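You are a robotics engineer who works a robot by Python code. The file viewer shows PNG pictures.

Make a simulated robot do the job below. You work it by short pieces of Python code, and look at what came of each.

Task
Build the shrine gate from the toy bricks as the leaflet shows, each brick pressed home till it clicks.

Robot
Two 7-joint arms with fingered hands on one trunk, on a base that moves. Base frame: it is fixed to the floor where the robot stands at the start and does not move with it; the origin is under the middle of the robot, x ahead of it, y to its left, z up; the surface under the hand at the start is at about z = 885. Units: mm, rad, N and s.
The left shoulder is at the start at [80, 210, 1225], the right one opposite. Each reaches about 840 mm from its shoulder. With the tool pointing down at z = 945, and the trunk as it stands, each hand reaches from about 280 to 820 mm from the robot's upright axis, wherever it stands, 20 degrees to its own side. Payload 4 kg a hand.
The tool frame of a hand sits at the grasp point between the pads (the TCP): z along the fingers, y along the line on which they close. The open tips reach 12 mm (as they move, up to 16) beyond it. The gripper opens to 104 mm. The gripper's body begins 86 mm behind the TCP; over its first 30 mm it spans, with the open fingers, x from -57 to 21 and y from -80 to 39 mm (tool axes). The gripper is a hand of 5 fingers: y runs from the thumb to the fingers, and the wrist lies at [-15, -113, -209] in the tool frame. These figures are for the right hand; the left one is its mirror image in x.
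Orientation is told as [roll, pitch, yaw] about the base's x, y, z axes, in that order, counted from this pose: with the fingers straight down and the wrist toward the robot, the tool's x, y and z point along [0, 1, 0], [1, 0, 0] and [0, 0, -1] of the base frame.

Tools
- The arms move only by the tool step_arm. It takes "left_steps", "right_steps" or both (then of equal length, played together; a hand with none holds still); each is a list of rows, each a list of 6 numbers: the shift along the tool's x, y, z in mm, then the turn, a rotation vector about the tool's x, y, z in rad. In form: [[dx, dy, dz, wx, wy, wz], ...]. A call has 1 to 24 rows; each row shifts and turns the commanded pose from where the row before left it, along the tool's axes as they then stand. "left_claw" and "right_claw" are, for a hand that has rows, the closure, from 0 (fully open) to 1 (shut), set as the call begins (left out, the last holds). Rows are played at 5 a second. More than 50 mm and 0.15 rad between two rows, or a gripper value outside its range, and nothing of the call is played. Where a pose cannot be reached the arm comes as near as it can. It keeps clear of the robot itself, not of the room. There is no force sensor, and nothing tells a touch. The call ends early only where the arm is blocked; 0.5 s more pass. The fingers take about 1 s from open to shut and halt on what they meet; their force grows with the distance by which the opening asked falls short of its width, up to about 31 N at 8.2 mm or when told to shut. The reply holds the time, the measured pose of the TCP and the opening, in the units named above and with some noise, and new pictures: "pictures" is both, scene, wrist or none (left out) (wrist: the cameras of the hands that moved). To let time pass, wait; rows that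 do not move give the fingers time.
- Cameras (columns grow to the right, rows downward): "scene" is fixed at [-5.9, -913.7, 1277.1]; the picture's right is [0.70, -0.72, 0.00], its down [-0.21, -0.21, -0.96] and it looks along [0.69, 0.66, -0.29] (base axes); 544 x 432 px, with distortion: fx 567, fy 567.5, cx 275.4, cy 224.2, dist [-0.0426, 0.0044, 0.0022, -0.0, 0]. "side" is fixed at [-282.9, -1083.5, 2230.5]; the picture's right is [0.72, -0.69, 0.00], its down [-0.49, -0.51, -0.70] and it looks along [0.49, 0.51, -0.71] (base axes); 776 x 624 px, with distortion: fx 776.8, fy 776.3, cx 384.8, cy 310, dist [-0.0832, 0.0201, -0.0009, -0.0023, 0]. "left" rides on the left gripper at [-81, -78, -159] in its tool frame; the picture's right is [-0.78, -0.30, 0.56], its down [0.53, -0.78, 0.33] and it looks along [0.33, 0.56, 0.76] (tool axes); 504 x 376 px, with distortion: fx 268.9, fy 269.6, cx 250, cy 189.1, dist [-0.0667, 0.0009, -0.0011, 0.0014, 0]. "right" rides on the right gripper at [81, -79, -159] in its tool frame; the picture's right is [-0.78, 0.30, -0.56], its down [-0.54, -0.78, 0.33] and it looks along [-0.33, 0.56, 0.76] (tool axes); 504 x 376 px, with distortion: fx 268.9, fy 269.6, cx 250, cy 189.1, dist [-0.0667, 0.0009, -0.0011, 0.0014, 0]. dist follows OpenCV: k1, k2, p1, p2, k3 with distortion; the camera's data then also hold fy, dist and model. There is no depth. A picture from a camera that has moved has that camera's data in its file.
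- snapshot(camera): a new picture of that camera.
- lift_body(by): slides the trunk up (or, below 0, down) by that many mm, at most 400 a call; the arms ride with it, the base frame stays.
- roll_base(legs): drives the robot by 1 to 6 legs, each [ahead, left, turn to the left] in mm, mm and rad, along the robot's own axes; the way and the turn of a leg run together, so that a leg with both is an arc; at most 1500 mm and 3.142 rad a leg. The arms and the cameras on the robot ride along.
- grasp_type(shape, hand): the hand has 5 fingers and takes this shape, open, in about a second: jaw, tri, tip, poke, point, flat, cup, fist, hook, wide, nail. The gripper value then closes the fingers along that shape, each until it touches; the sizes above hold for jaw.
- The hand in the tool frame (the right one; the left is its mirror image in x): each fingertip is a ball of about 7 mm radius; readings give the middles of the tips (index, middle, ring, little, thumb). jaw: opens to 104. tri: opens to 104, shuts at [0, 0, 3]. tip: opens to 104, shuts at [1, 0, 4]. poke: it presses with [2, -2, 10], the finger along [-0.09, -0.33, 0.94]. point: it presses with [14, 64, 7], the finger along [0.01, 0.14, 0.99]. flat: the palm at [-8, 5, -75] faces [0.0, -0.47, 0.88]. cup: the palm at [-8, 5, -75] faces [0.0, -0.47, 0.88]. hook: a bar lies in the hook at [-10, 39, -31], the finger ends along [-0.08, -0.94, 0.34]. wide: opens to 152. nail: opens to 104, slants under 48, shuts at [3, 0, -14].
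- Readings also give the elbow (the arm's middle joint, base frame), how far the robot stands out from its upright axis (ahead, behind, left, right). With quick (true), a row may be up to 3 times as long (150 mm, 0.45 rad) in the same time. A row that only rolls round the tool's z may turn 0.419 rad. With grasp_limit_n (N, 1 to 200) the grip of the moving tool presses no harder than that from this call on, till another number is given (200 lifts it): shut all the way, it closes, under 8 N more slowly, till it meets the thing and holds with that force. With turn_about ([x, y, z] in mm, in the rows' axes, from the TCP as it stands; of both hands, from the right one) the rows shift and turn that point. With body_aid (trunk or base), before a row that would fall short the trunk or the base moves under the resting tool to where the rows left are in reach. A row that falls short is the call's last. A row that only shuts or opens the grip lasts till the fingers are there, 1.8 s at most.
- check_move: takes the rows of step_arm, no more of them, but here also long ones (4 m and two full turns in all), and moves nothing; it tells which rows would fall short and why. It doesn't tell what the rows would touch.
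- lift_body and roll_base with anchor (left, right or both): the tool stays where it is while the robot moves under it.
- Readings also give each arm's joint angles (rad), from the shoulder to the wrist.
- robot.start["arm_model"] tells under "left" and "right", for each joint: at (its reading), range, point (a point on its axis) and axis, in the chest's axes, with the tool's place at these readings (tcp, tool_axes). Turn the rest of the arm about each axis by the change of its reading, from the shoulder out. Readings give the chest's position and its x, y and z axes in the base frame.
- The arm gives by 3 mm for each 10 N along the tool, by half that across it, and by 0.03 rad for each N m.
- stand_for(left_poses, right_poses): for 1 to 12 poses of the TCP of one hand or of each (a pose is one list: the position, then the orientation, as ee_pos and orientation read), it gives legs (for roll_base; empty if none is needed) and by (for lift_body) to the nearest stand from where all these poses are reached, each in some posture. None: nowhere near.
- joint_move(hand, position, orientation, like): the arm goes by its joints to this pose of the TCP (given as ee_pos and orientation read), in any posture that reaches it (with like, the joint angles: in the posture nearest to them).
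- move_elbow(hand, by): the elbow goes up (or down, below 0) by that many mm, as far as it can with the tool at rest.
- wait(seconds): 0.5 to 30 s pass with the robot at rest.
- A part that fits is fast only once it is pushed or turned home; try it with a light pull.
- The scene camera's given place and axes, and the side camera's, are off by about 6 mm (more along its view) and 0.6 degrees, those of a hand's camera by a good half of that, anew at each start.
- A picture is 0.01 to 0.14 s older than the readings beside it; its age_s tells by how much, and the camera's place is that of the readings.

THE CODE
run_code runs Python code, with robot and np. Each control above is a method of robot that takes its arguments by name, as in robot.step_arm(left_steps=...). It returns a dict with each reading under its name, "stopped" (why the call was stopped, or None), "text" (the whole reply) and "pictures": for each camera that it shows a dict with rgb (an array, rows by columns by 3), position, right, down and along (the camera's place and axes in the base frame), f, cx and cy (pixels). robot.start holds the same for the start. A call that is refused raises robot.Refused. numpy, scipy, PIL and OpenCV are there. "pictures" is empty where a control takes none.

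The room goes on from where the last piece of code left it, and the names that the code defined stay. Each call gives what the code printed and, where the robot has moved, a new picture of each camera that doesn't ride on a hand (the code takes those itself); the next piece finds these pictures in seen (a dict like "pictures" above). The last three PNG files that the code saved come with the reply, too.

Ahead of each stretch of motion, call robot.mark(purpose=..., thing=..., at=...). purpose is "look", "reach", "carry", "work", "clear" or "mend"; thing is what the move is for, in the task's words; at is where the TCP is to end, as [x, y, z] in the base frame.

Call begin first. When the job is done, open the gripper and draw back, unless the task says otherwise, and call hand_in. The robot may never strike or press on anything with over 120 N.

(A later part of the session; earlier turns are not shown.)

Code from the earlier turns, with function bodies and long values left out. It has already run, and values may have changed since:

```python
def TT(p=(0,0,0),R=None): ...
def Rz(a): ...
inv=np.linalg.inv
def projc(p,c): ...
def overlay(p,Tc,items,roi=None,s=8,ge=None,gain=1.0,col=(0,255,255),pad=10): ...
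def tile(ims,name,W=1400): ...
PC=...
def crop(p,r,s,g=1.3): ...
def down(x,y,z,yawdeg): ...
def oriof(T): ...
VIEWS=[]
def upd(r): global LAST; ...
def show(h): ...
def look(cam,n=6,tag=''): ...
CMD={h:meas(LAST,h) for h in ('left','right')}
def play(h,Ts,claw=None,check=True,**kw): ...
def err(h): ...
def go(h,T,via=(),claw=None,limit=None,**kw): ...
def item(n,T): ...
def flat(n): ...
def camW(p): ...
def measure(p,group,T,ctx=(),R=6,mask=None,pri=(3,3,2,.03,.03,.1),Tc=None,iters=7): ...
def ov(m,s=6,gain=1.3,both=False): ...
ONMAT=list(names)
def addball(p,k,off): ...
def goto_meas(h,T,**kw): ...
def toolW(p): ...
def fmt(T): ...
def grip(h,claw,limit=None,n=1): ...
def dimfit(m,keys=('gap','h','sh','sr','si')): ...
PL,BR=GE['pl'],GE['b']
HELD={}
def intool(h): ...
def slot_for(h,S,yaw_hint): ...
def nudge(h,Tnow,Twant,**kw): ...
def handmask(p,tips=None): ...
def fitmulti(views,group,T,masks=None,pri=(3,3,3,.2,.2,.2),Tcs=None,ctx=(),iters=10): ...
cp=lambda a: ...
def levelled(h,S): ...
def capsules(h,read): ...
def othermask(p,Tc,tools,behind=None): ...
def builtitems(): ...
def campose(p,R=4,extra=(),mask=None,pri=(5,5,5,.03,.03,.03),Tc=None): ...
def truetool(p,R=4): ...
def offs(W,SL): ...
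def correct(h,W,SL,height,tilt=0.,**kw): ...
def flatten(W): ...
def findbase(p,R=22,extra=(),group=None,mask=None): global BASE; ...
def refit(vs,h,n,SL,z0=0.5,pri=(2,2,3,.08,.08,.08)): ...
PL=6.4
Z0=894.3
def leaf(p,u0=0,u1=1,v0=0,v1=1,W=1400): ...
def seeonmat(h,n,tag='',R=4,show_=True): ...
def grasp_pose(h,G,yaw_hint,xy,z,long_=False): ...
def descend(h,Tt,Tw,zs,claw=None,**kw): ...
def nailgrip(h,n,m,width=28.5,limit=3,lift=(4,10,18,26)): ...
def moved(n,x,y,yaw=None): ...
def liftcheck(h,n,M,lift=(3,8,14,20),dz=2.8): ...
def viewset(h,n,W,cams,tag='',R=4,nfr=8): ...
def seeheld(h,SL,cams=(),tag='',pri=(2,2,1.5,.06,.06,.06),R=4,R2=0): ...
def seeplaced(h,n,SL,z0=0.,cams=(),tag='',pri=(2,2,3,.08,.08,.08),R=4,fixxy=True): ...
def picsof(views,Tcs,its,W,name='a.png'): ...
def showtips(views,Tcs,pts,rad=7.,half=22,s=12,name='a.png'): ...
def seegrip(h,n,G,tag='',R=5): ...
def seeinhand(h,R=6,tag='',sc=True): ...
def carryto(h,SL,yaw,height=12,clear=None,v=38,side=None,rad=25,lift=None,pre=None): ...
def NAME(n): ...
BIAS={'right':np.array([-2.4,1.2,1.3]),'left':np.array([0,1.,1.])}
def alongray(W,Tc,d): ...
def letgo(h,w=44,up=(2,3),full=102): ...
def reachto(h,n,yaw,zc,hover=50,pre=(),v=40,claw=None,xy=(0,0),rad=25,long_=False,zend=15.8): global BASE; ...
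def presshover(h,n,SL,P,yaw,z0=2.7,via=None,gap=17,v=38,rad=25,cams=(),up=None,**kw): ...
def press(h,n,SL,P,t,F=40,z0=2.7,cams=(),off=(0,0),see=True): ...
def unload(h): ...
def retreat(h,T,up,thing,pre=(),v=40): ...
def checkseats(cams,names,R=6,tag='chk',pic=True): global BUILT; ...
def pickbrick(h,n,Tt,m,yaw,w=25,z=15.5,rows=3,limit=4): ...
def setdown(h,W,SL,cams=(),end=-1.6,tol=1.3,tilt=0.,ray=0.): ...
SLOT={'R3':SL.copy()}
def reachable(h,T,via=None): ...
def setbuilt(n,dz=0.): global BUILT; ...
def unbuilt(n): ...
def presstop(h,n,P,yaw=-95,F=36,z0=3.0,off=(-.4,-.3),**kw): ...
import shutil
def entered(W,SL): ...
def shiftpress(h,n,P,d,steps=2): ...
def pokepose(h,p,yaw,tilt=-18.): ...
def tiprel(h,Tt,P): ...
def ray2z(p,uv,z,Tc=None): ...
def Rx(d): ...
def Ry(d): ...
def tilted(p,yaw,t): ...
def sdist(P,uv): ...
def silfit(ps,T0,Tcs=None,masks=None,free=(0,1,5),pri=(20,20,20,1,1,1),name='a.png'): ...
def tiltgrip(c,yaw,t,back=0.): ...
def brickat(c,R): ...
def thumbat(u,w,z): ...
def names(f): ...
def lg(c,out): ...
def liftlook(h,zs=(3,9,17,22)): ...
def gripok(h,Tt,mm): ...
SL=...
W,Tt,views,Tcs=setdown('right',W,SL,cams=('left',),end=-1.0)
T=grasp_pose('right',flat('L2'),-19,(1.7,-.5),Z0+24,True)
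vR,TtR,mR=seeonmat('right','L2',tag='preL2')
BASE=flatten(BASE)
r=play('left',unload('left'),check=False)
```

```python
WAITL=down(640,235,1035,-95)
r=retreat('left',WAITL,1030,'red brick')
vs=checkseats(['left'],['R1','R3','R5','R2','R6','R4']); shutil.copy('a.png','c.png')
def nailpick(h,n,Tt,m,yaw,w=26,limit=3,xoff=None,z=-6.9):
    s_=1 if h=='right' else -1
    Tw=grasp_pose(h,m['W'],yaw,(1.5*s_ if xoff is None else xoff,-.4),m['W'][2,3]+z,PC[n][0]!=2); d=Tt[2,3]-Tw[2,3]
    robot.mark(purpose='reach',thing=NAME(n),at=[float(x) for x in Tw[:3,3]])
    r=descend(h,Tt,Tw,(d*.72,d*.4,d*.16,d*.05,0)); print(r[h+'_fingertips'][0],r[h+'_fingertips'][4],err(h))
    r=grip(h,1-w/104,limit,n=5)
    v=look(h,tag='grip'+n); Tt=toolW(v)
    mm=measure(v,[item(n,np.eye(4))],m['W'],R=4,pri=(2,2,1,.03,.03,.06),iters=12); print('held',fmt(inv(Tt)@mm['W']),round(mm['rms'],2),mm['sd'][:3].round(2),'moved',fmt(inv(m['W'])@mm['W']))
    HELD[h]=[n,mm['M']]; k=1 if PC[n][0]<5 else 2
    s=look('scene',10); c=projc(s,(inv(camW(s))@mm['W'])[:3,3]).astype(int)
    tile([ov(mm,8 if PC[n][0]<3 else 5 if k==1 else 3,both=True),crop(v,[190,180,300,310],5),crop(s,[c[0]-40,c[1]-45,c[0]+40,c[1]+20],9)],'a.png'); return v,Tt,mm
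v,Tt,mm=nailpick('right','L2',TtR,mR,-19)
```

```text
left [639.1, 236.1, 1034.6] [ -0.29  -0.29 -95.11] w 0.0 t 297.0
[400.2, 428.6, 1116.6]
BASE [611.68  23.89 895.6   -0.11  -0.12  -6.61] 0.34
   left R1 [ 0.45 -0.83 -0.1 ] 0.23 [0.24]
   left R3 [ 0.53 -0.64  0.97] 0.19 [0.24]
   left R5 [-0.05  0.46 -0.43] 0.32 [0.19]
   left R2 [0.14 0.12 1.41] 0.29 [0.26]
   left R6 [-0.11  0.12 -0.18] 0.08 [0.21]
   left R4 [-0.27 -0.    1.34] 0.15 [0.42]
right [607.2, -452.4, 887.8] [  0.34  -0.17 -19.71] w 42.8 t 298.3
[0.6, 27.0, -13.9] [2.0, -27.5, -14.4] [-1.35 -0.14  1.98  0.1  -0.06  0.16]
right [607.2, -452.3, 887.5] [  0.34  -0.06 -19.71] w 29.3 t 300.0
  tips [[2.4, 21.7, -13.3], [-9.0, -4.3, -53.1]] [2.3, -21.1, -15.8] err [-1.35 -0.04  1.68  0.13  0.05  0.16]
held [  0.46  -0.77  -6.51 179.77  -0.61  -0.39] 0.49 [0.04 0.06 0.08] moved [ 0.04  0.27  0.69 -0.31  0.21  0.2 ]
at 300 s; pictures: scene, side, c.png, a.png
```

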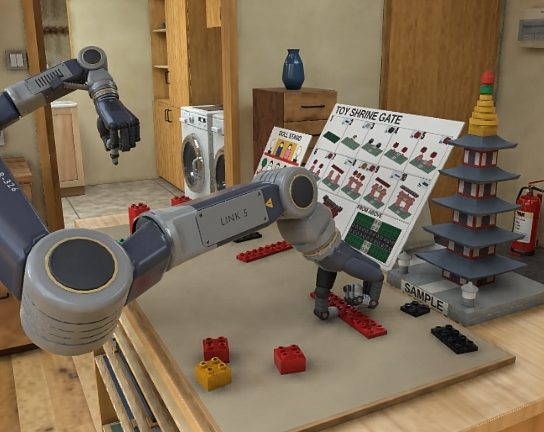

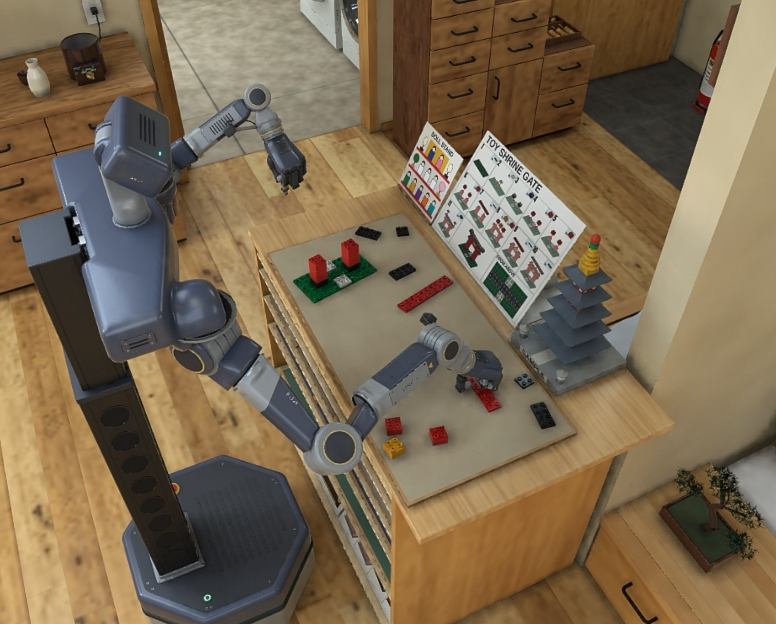

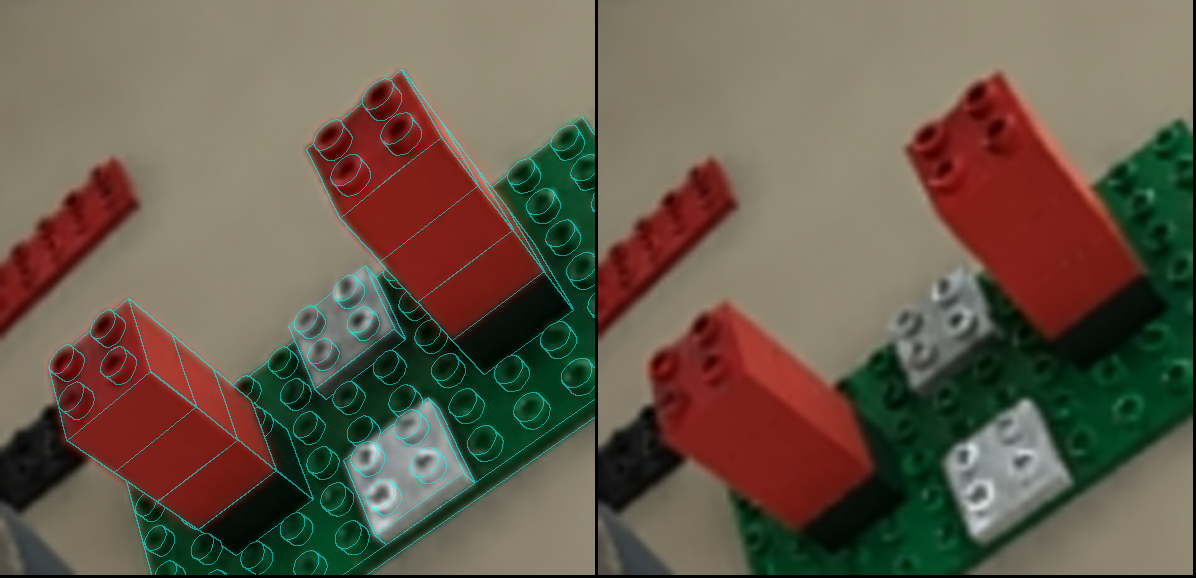

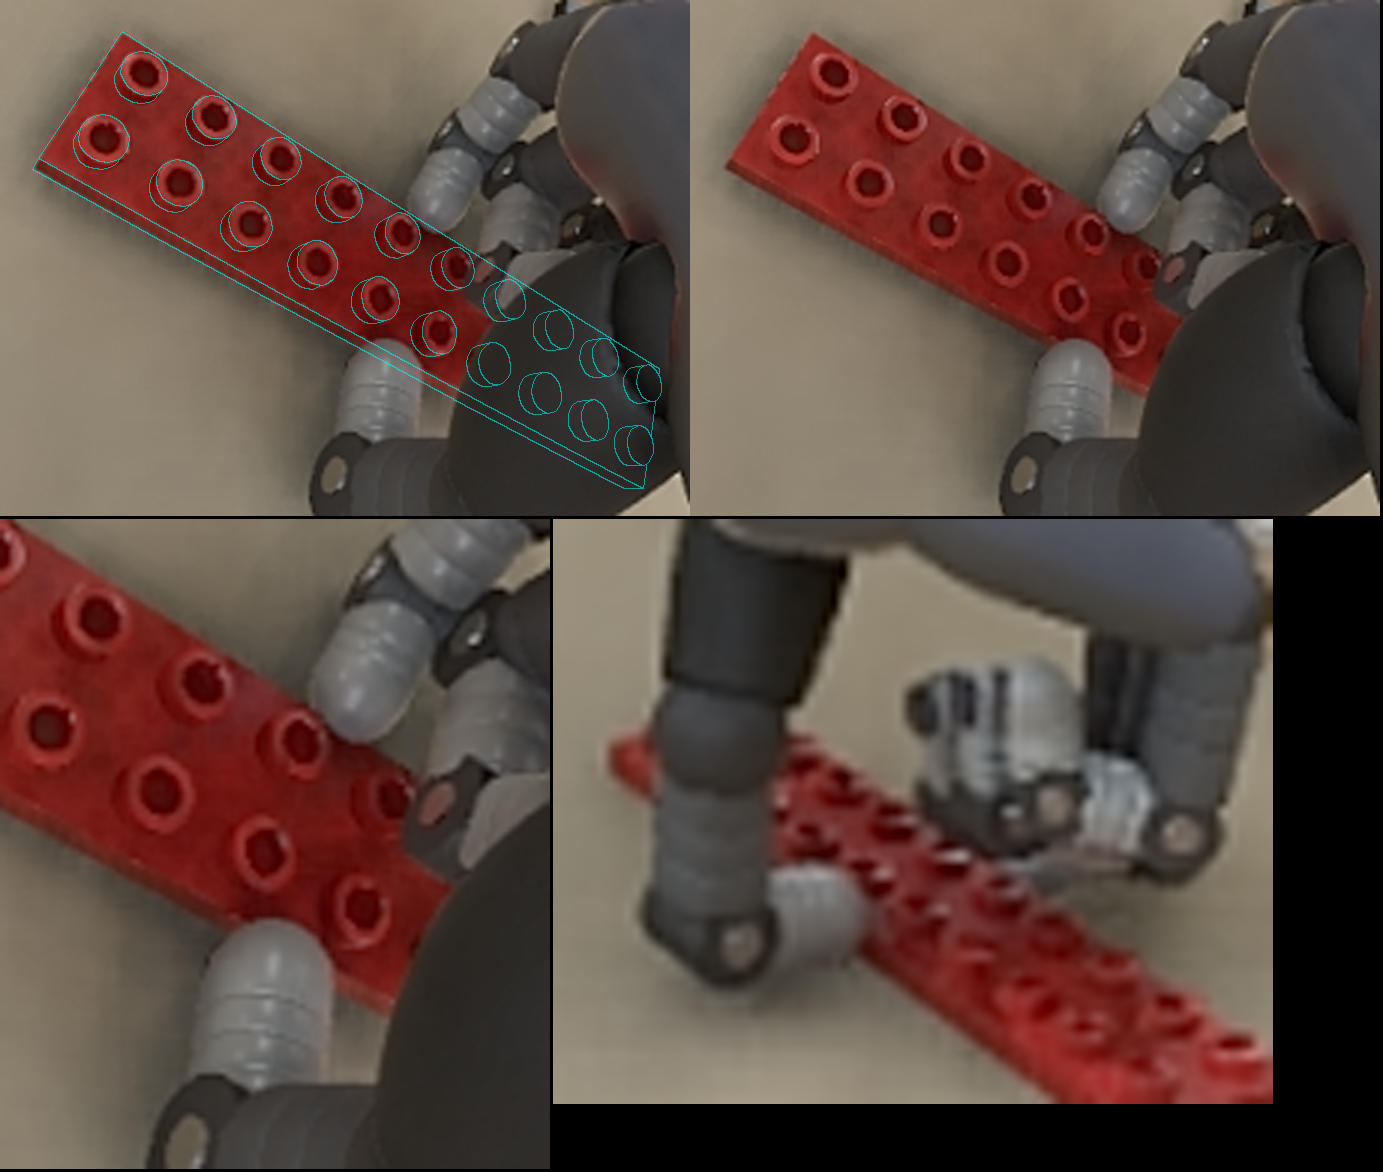

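```python
robot.mark(purpose='carry',thing='long red plate',at=[612,24,975])
v,Tt,mm=liftcheck('right','L2',HELD['right'][1],lift=(2,5,9,13,15),dz=1.5)
```

```text
right [606.6, -452.2, 901.4] [  0.23   0.   -19.71] w 27.5 t 301.4
[1.5, 20.7, -14.5] [2.3, -21.1, -15.8]
held [   0.46   -0.8    -4.42 -178.48   -1.22   -0.78] 0.5 [0.04 0.06 0.09]
at 301 s; pictures: scene, side, a.png
```

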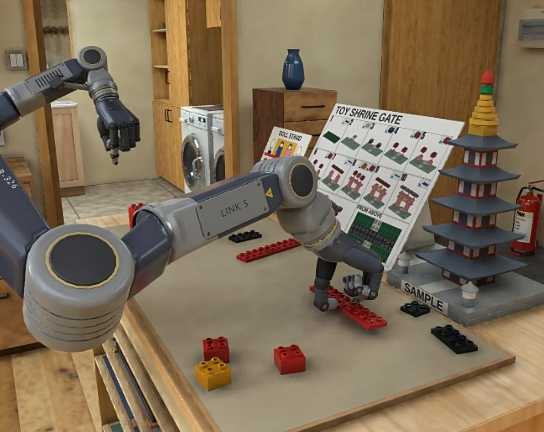

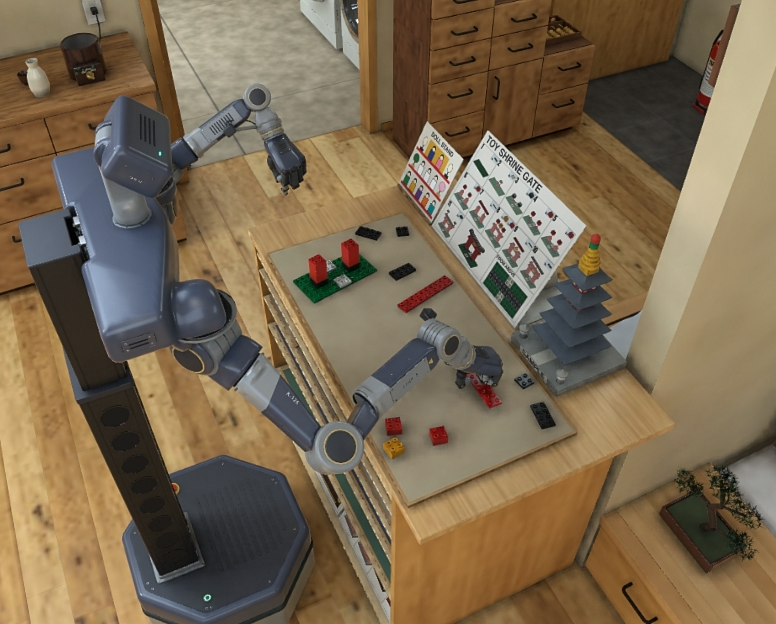

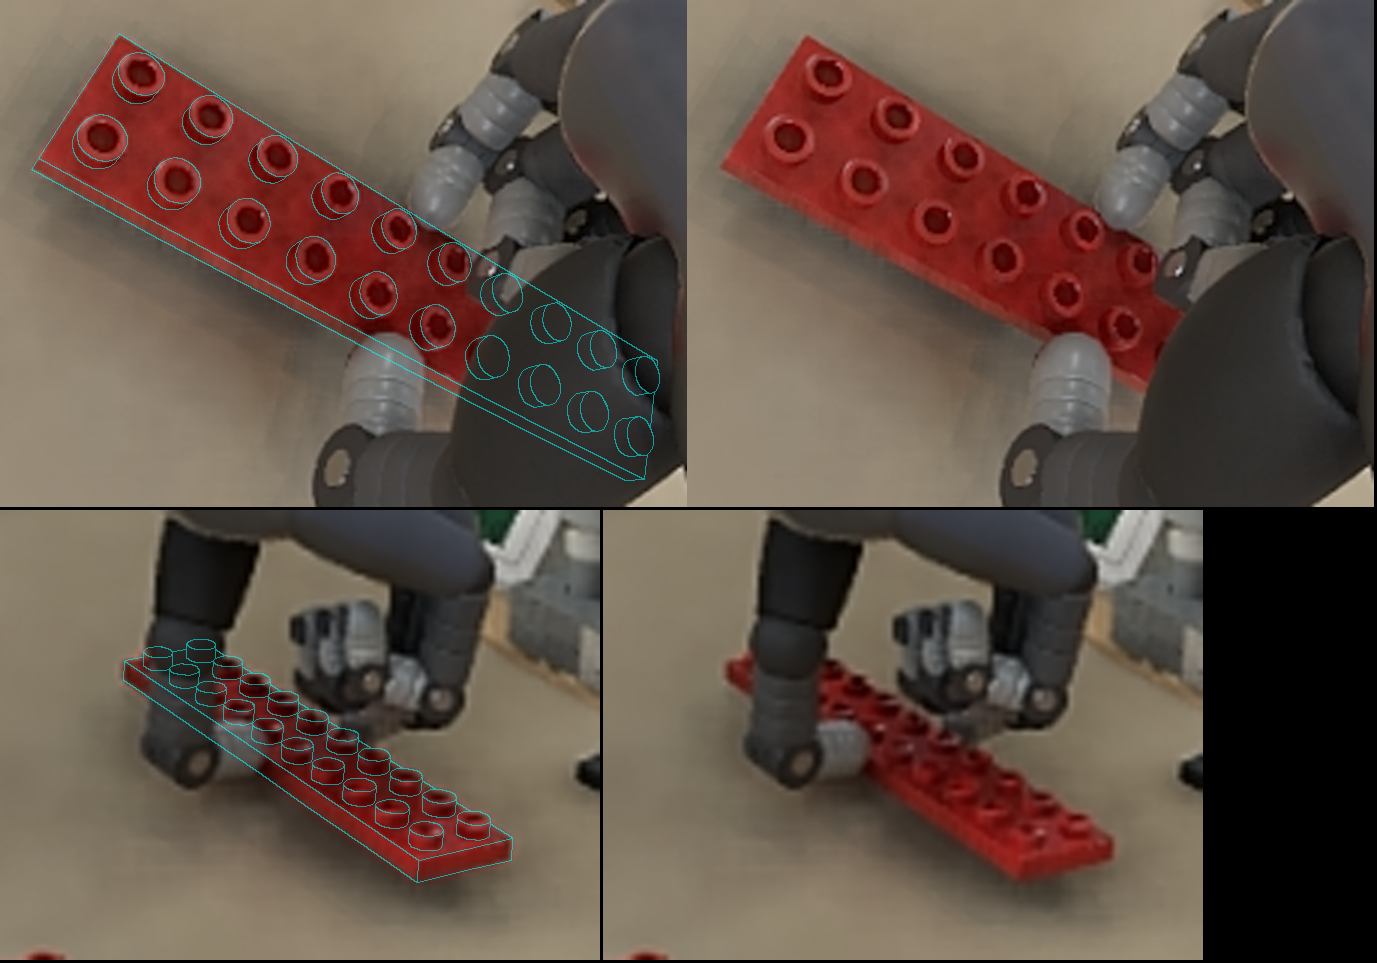

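```python
ONMAT.remove('L2')
SL=TT([0,0,PL+4*BR]); SL=SL@slot_for('right',BASE@SL,83)
Tf=levelled('right',BASE@TT([0,0,11])@SL); Tf[:3,3]-=BIAS['right']; print(fmt(Tf),np.degrees(oriof(Tf)))
C=CMD['right']; T=TT([598,-125,914],Tf[:3,:3])
r=go('right',T,via=[C[:3,3]+[0,15,12]],v=24,w=.115,rad=15); print(r['right_fingertips'][0],r['right_fingertips'][4],r['right_elbow'])
v,Tt,mm=seeinhand('right',R=5,tag='L2mid')
```

```text
[614.64  23.43 983.37 180.     0.   172.61] [ 0.          0.         82.60851998]
right [597.0, -123.7, 915.2] [ 0.17  0.   82.39] w 26.9 t 306.1
  meas-cmd [-1.    1.3   1.2   0.02  0.17 -0.22]
[1.5, 20.7, -14.5] [2.3, -21.1, -15.8] [329.5, -376.3, 1092.6]
held [   1.1    -0.84   -1.59 -178.35   -7.16   -1.82] 0.8 [0.08 0.14 0.19]
at 306 s; pictures: scene, side, a.png
```

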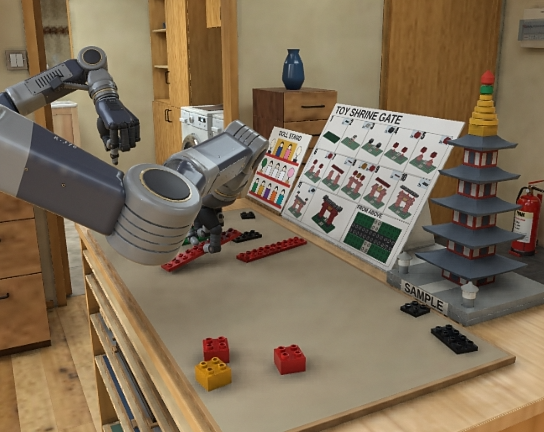

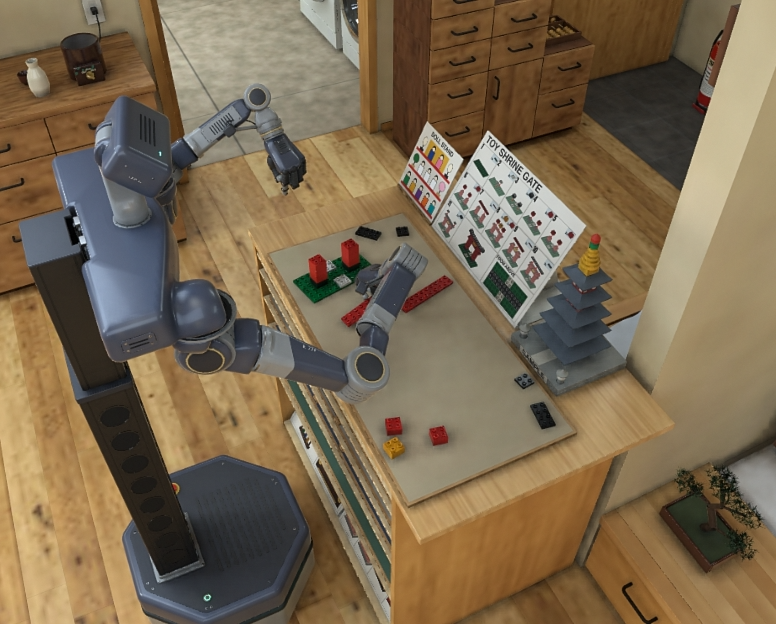

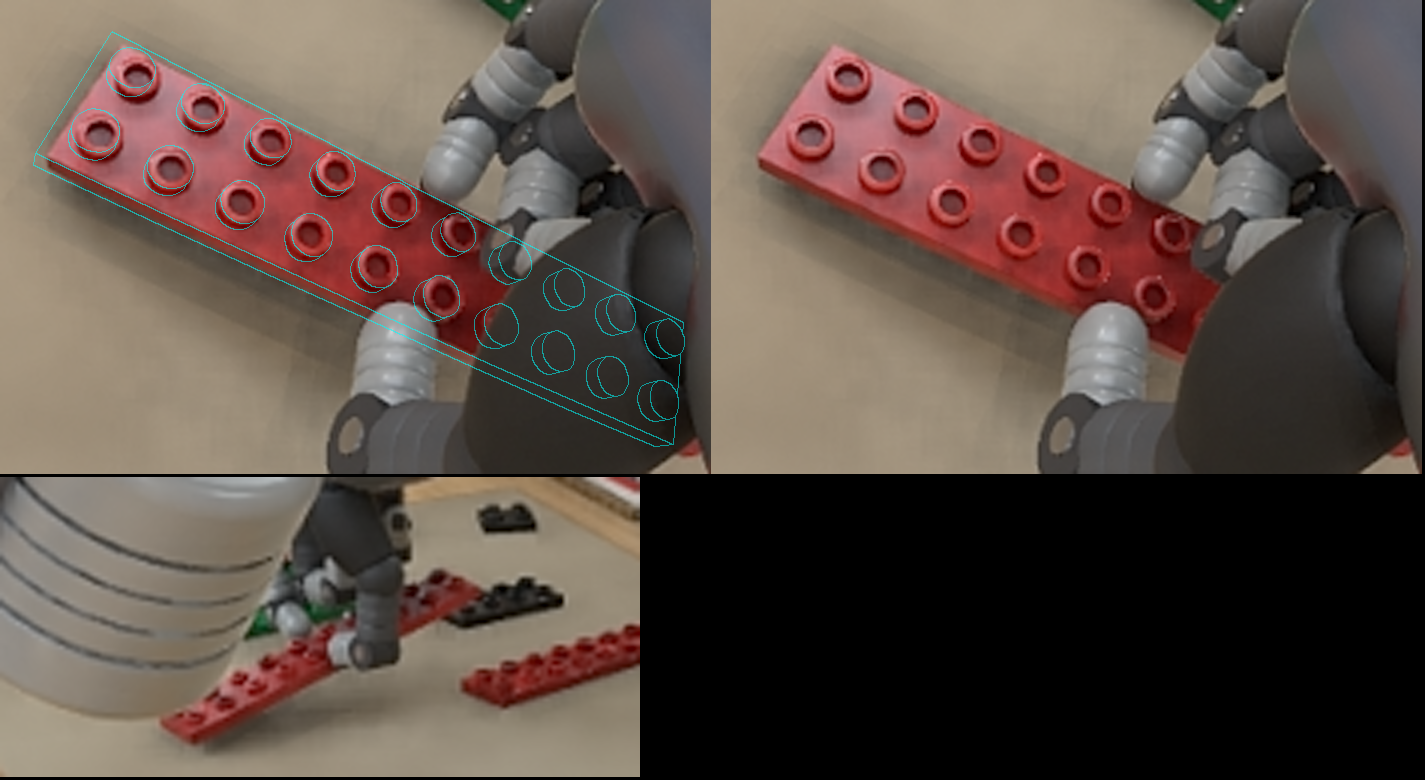

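```python
best=None; v=VIEWS[[i for i,q in enumerate(VIEWS) if q['tag']=='L2mid'][-1]]; Tt=toolW(v)
for a in (-8,-11,-14,-17):
    H0=TT([.5,-.8,-3.5],Ry(a)@Rx(181)@Rz(np.radians(.8)))
    m=measure(v,[item('L2',np.eye(4))],Tt@H0,R=4,pri=(2,2,2,.1,.1,.1),iters=16); print(a,fmt(inv(Tt)@m['W']),round(m['rms'],2))
    if best is None or m['rms']<best['rms']: best=m
HELD['right'][1]=best['M']; W=best['W']; print('ends',[(W@[x,0,0,1])[2]-Z0 for x in(-80,0,80)])
s=look('scene',10); c=projc(s,(inv(camW(s))@W)[:3,3]).astype(int)
o,im=overlay(s,camW(s),best['items'],roi=[c[0]-55,c[1]-35,c[0]+55,c[1]+30],s=6)
tile([ov(best,3,both=True),o,im],'a.png')
```

```text
-8 [  -0.45   -0.11   -0.99 -179.55  -12.93    0.18] 0.65
-11 [  -0.42   -0.29   -1.46 -179.72  -13.73    0.53] 0.65
-14 [  -0.37   -0.45   -1.77 -179.53  -13.93    0.59] 0.65
-17 [  -0.37   -0.45   -1.78 -179.52  -13.91    0.58] 0.65
ends [np.float64(42.02055476265946), np.float64(23.035918575343203), np.float64(4.051282388026948)]
at 306 s; pictures: a.png
```

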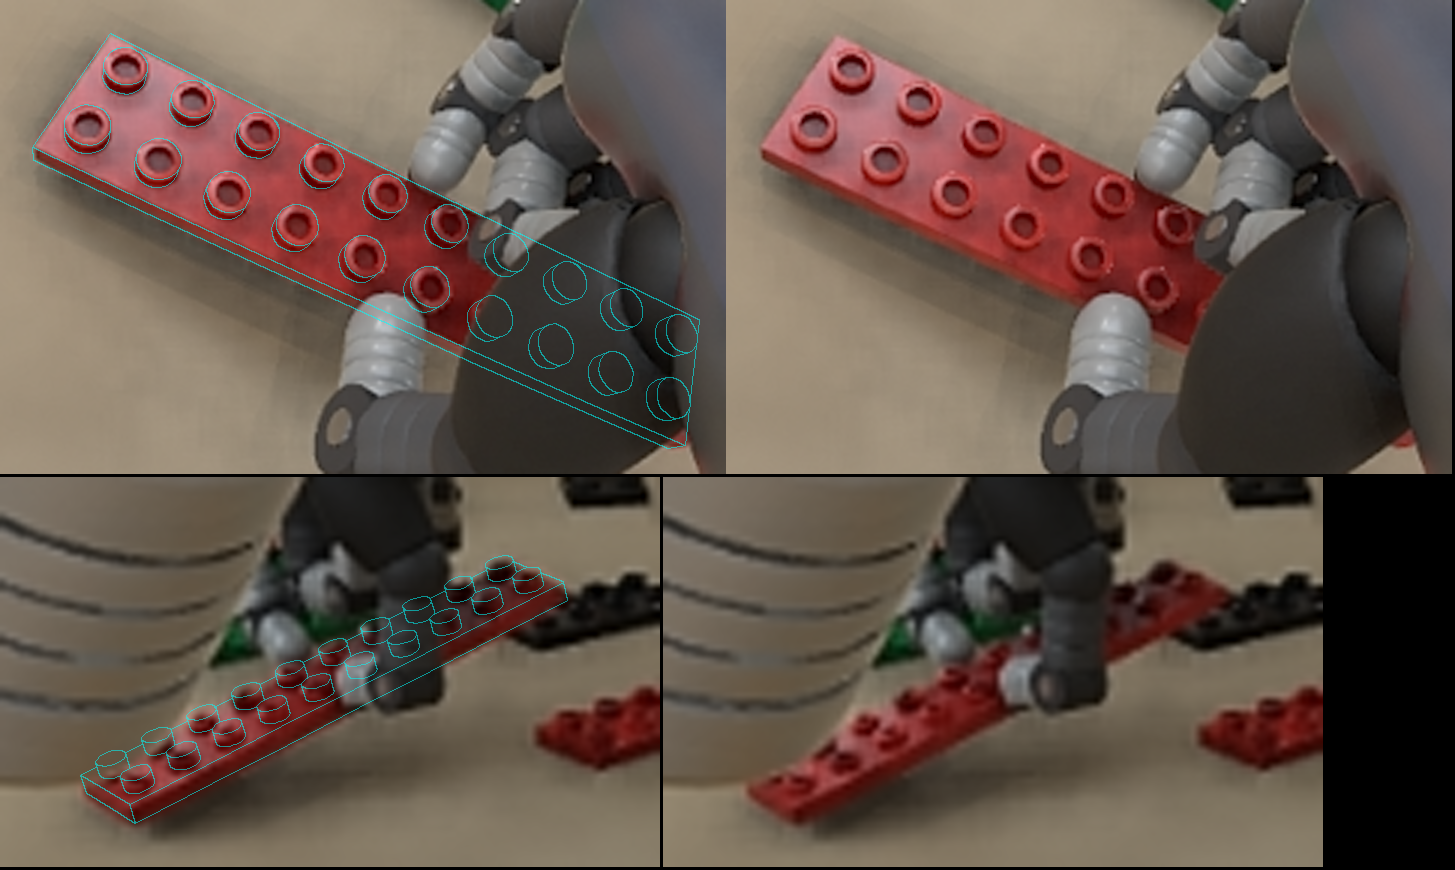

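```python
vr=look('right',12,tag='L2m2'); s=look('scene',16); vl=look('left',12); sd=look('side',12)
views=[vr,s,vl]; Tcs=[camW(vr),camW(s),truetool(vl)[1]]
W2,sdv,rm=fitmulti(views,[item('L2',np.eye(4))],W,Tcs=Tcs,masks=[None,othermask(s,'right') if False else None,None],pri=(2,2,2,.1,.1,.1),iters=14); print(fmt(inv(toolW(vr))@W2),sdv.round(2),rm)
c=projc(vl,(inv(Tcs[2])@W2)[:3,3]).astype(int); print(c)
c2=projc(s,(inv(Tcs[1])@W2)[:3,3]).astype(int)
tile([crop(vr,[215,185,295,290],8),crop(s,[c2[0]-25,c2[1]-22,c2[0]+25,c2[1]+14],14),crop(vl,[max(c[0]-70,0),max(c[1]-60,0),c[0]+70,c[1]+60],6)],'a.png')
print(robot.check_move(right_steps=[[0,0,0,0,0,0]])['text'])
```

```text
[  -0.46   -0.25   -1.38 -179.65  -13.9     0.57] [0.04 0.08 0.11 0.   0.   0.  ] [0.65, 0.82, 0.84]
[230  72]
every row is in reach
right fingertips at the last pose, as now bent (base frame): [[598.0, -104.0, 928.0], [605.0, -130.0, 966.0], [621.0, -134.0, 974.0], [632.0, -136.0, 980.0], [592.0, -146.0, 929.0]]
at 306 s; pictures: scene, side, a.png
```

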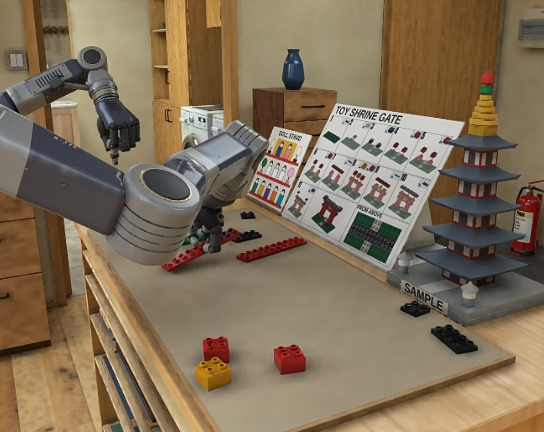

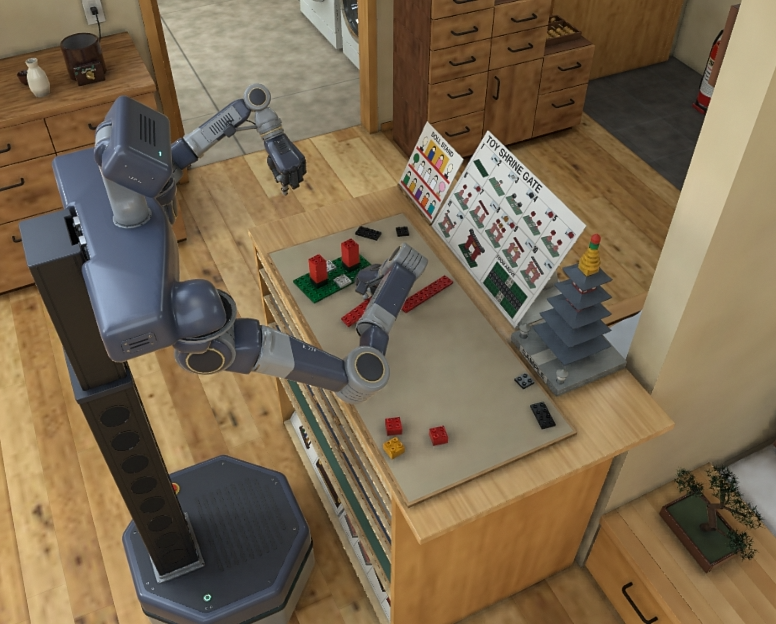

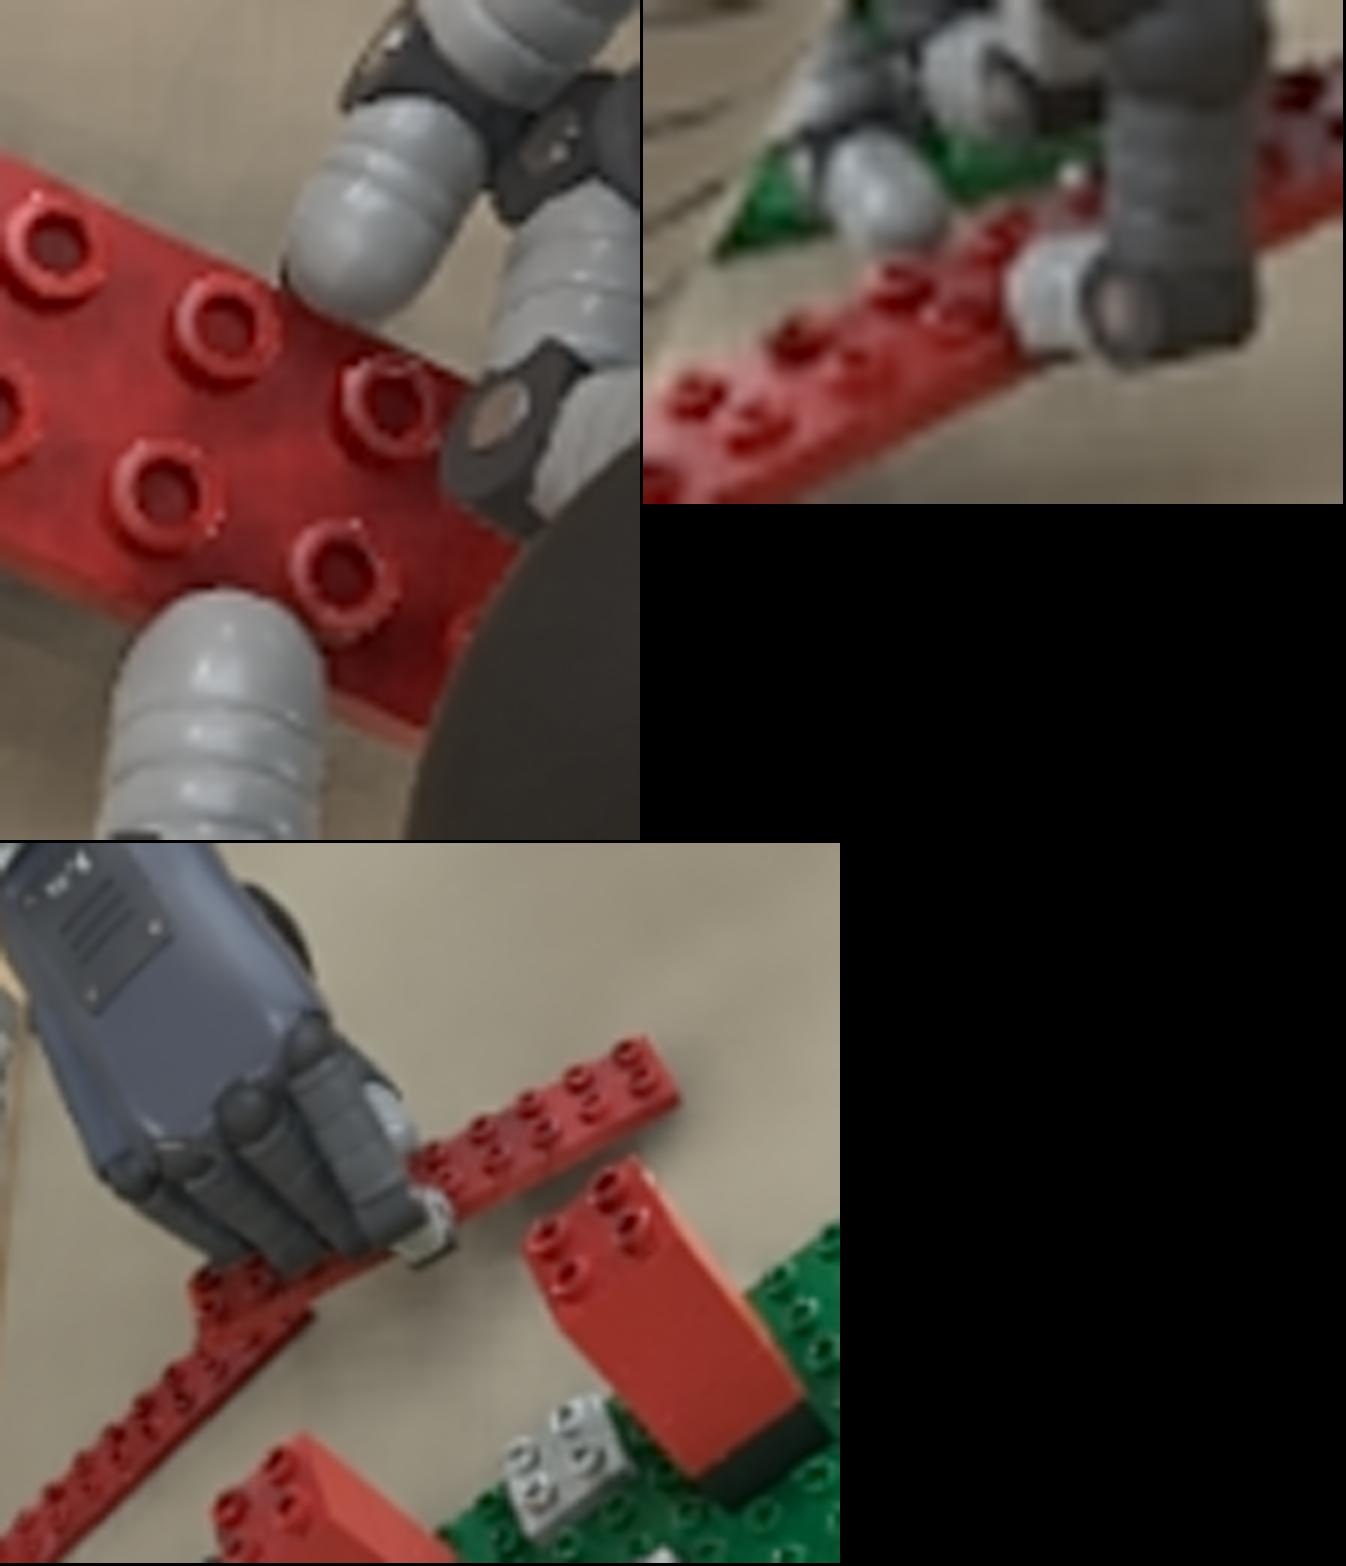

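```python
HELD['right'][1]=inv(Tcs[0])@W2; L1T=flat('L1'); print(fmt(L1T))
endp=(L1T@[-80+11,3,0,1])[:3]; yawp=np.radians(-6.5); cen=endp-79.7*np.array([np.cos(yawp),np.sin(yawp),0]); print(cen)
C=CMD['right']; d=np.r_[cen[:2]-W2[:2,3],0]; dz=W2[2,3]-Z0-5.6
robot.mark(purpose='mend',thing='long red plate, to grip it lower',at=[float(x) for x in C[:3,3]+d-[0,0,dz]])
Ts=[TT(C[:3,3]+d*a-[0,0,dz*b],C[:3,:3]) for a,b in((.12,-.05),(.45,-.05),(.8,0),(.97,.1),(1,.4),(1,.75),(1,1))]
r=play('right',Ts); show('right'); print(err('right'))
r=grip('right',1-40/104,n=2)
vr=look('right',8,tag='L2prop'); s=look('scene',12); Tt=toolW(vr)
Wg=TT(np.r_[cen[:2],Z0+5.6],Rz(yawp+np.pi)@Ry(3.9))
m=measure(vr,[item('L2',np.eye(4))],Wg,R=8,pri=(3,3,2,.05,.05,.08),iters=16); W=m['W']; print(fmt(W),m['rms'],'in tool',fmt(inv(Tt)@W),[round((W@[x,0,0,1])[2]-Z0,1) for x in(-80,0,80)])
c=projc(s,(inv(camW(s))@W)[:3,3]).astype(int)
o,im=overlay(s,camW(s),m['items'],roi=[c[0]-55,c[1]-35,c[0]+55,c[1]+30],s=6)
tile([ov(m,3,both=True),o,im],'a.png')
```

```text
[ 730.22 -177.81  894.89    0.      0.     -2.93]
[ 582.27857178 -162.25613316  894.8886819 ]
right [581.1, -161.8, 897.3] [ 0.29  0.   82.51] w 26.9 t 307.8
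[-1.67  0.47  0.34  0.04  0.28 -0.1 ]
right [581.8, -162.0, 896.7] [ 0.29  0.   82.51] w 40.2 t 309.3
  tips [[-0.1, 26.9, -13.2], [-8.6, -4.1, -46.5]] [2.4, -28.2, -14.9] err [-0.97  0.27 -0.26  0.04  0.28 -0.1 ]
[ 580.06 -160.56  900.2    -0.08    3.93  172.17] 0.5455498886983938 in tool [  0.41  -0.02  -2.21 179.82  -4.16   0.41] [np.float64(10.8), np.float64(5.3), np.float64(-0.2)]
at 309 s; pictures: scene, side, a.png
```

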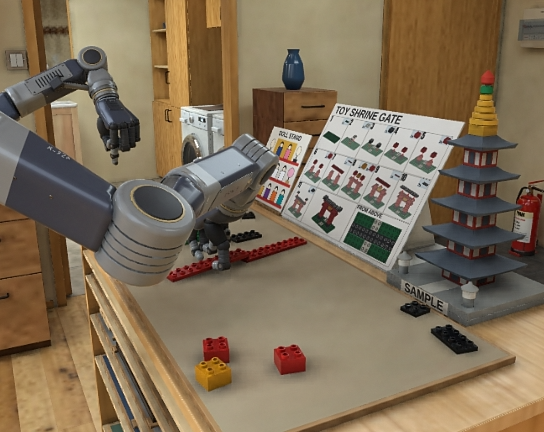

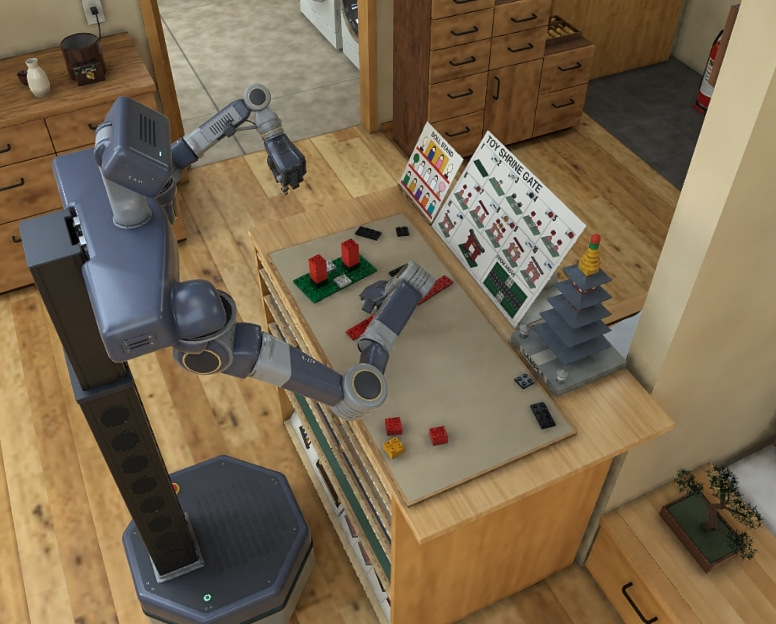

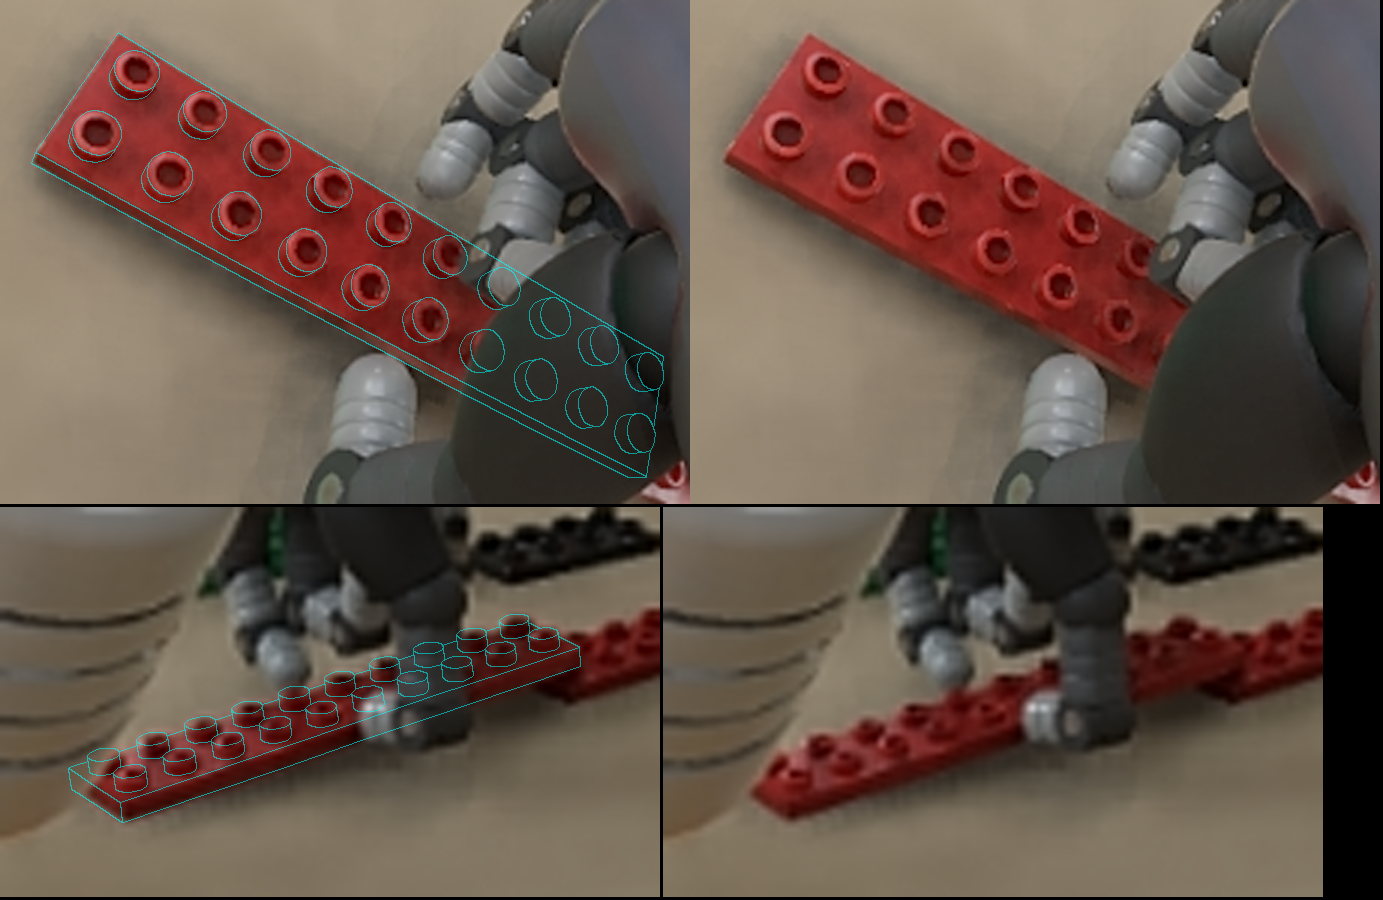

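```python
q=fmt(inv(Tt)@W); C=CMD['right']; d=C[:3,:3]@np.array([q[0]-1.3,q[1]+.5,q[2]+10.3])
r=play('right',[TT(C[:3,3]+d*a,C[:3,:3]) for a in(.45,.85,1)]); show('right'); print(err('right'))
r=grip('right',1-24/104,5,n=4)
vr=look('right',8,tag='L2regrip'); Tt=toolW(vr)
m=measure(vr,[item('L2',np.eye(4))],W,R=5,pri=(2,2,2,.05,.05,.08),iters=16); print(m['rms'],'in tool',fmt(inv(Tt)@m['W']))
HELD['right']=['L2',m['M']]
robot.mark(purpose='carry',thing='long red plate',at=[612,24,968])
v,Tt,mm=liftcheck('right','L2',m['M'],lift=(2,6,11,16,19),dz=0)
```

```text
right [582.9, -161.5, 889.7] [ 0.17  0.06 82.39] w 40.2 t 310.4
[-0.81  0.41  0.83 -0.03  0.18 -0.22]
right [582.3, -161.5, 889.8] [ 0.29  0.   82.51] w 25.6 t 312.2
  tips [[2.3, 19.8, -12.9], [-8.9, -3.8, -56.1]] [1.4, -22.3, -14.4] err [-1.41  0.41  0.93  0.04  0.28 -0.1 ]
0.5480968402699082 in tool [   2.23   -0.52   -9.86 -179.72   -4.09   -0.24]
right [584.1, -161.3, 908.2] [ 0.29  0.   82.39] w 25.7 t 313.6
[2.3, 19.8, -12.9] [1.4, -22.3, -14.4]
held [   2.23   -0.5    -9.61 -179.98   -4.73    0.14] 0.56 [0.04 0.07 0.09]
at 314 s; pictures: scene, side, a.png
```

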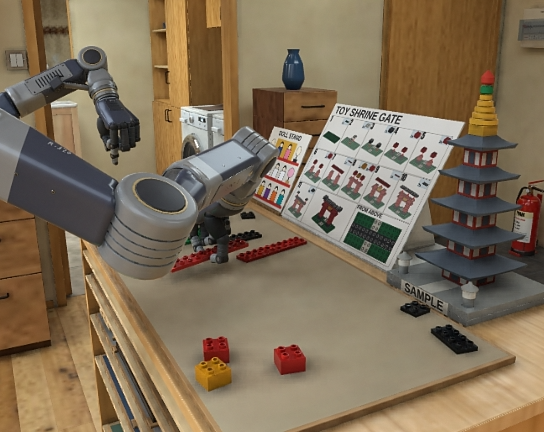

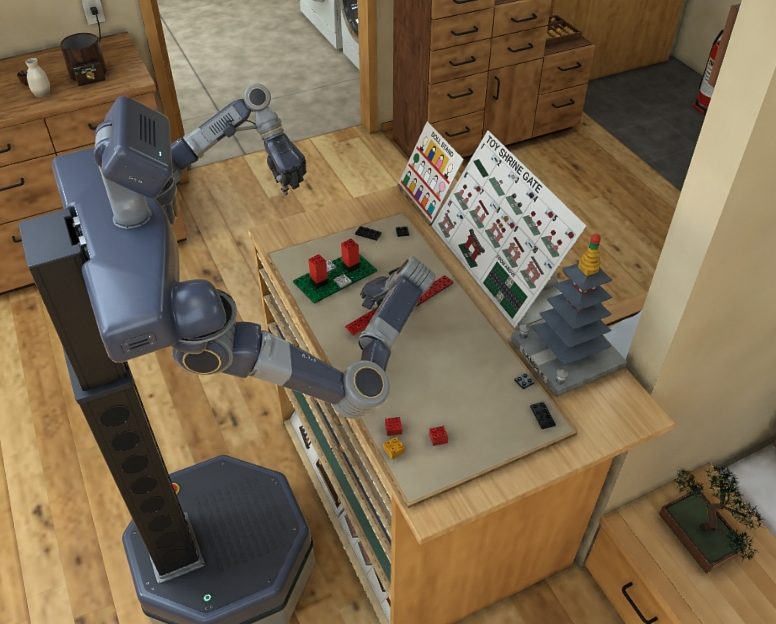

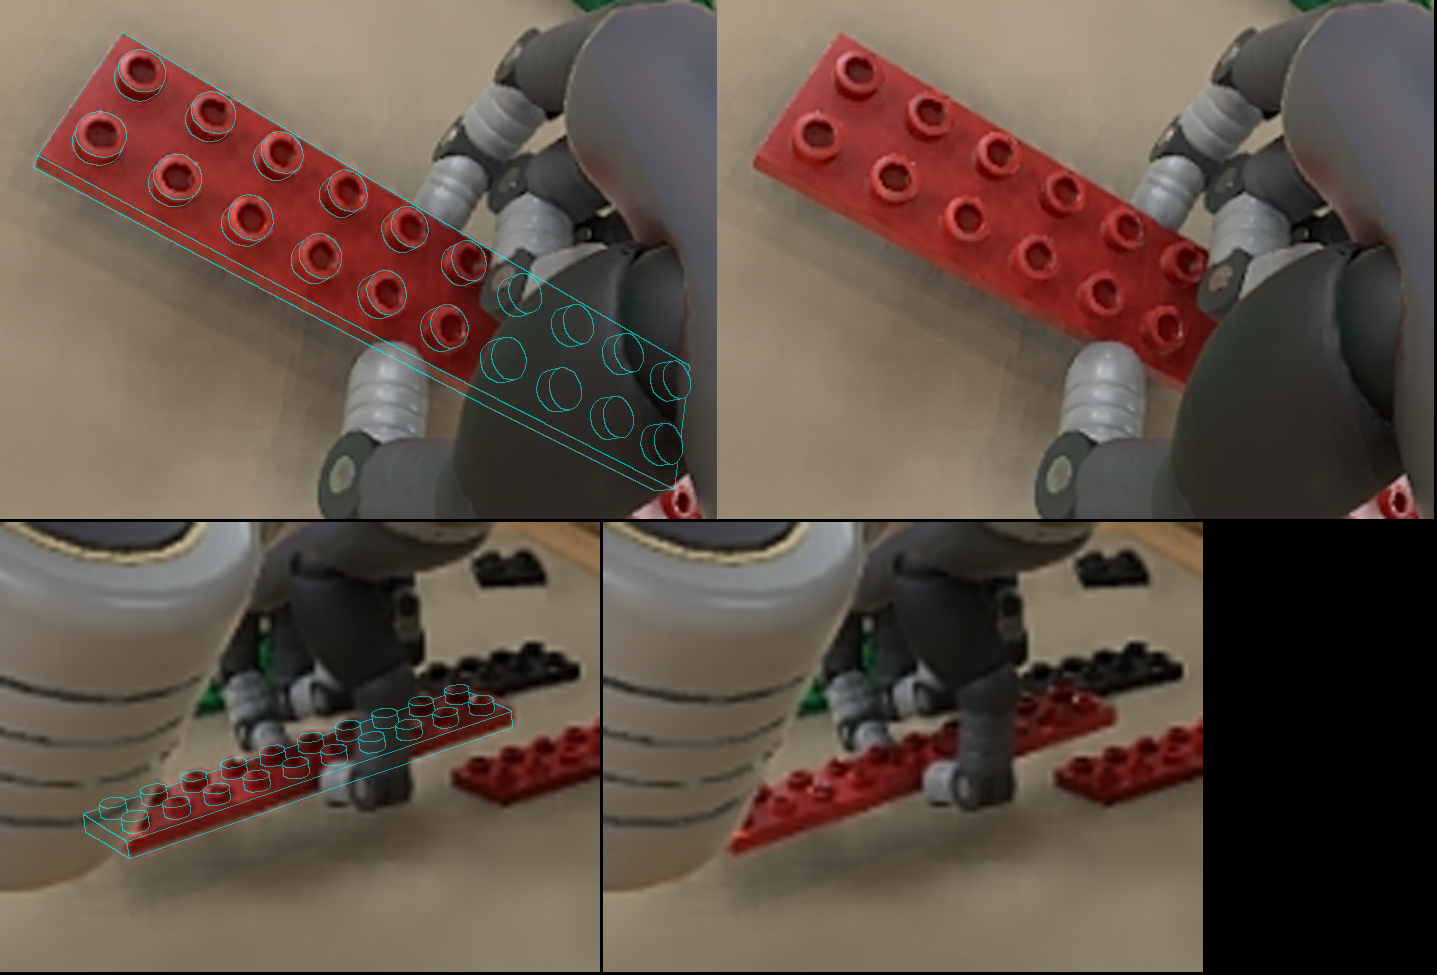

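```python
SL=TT([0,0,PL+4*BR]); SL=SL@slot_for('right',BASE@SL,83)
Ht=intool('right'); Ht=TT(Ht[:3,3],Ry(-.8)@Ht[:3,:3]); Tf=BASE@TT([0,0,15])@SL@inv(Ht); Tf[:3,3]-=BIAS['right']; print(fmt(Tf))
C=CMD['right']
r=go('right',Tf,via=[[C[0,3]+5,C[1,3]+45,Tf[2,3]+10],[Tf[0,3],Tf[1,3]-10,Tf[2,3]+8]],v=30,rad=35); print(r['right_fingertips'][0],r['right_fingertips'][4],r['right_elbow'])
W,Tt,views,Tcs=seeheld('right',SL,cams=('left',),tag='L2h',R2=6,pri=(2,2,1.5,.1,.1,.06))
```

```text
[615.43  23.06 982.   179.97  -5.53 173.53]
right [613.8, 23.6, 981.8] [ 5.27  0.11 83.54] w 25.7 t 316.0
  meas-cmd [-1.63  0.54 -0.2  -0.17 -0.24  0.01]
[2.3, 19.8, -12.9] [1.4, -22.3, -14.4] [400.9, -278.9, 1146.4]
predicted [-1.12 -1.81 14.77  0.37  0.64  0.31] basefit [0.42, 0.36]
seen [-1.1  -2.19 15.28  0.11  0.55  0.2 ] [0.02 0.03 0.04] [0.45, 0.37] in tool [   2.26   -0.88  -10.12 -179.73   -4.82    0.25]
true-cmd [-3.69 -0.41  1.08]
at 316 s; pictures: scene, side, a.png
```

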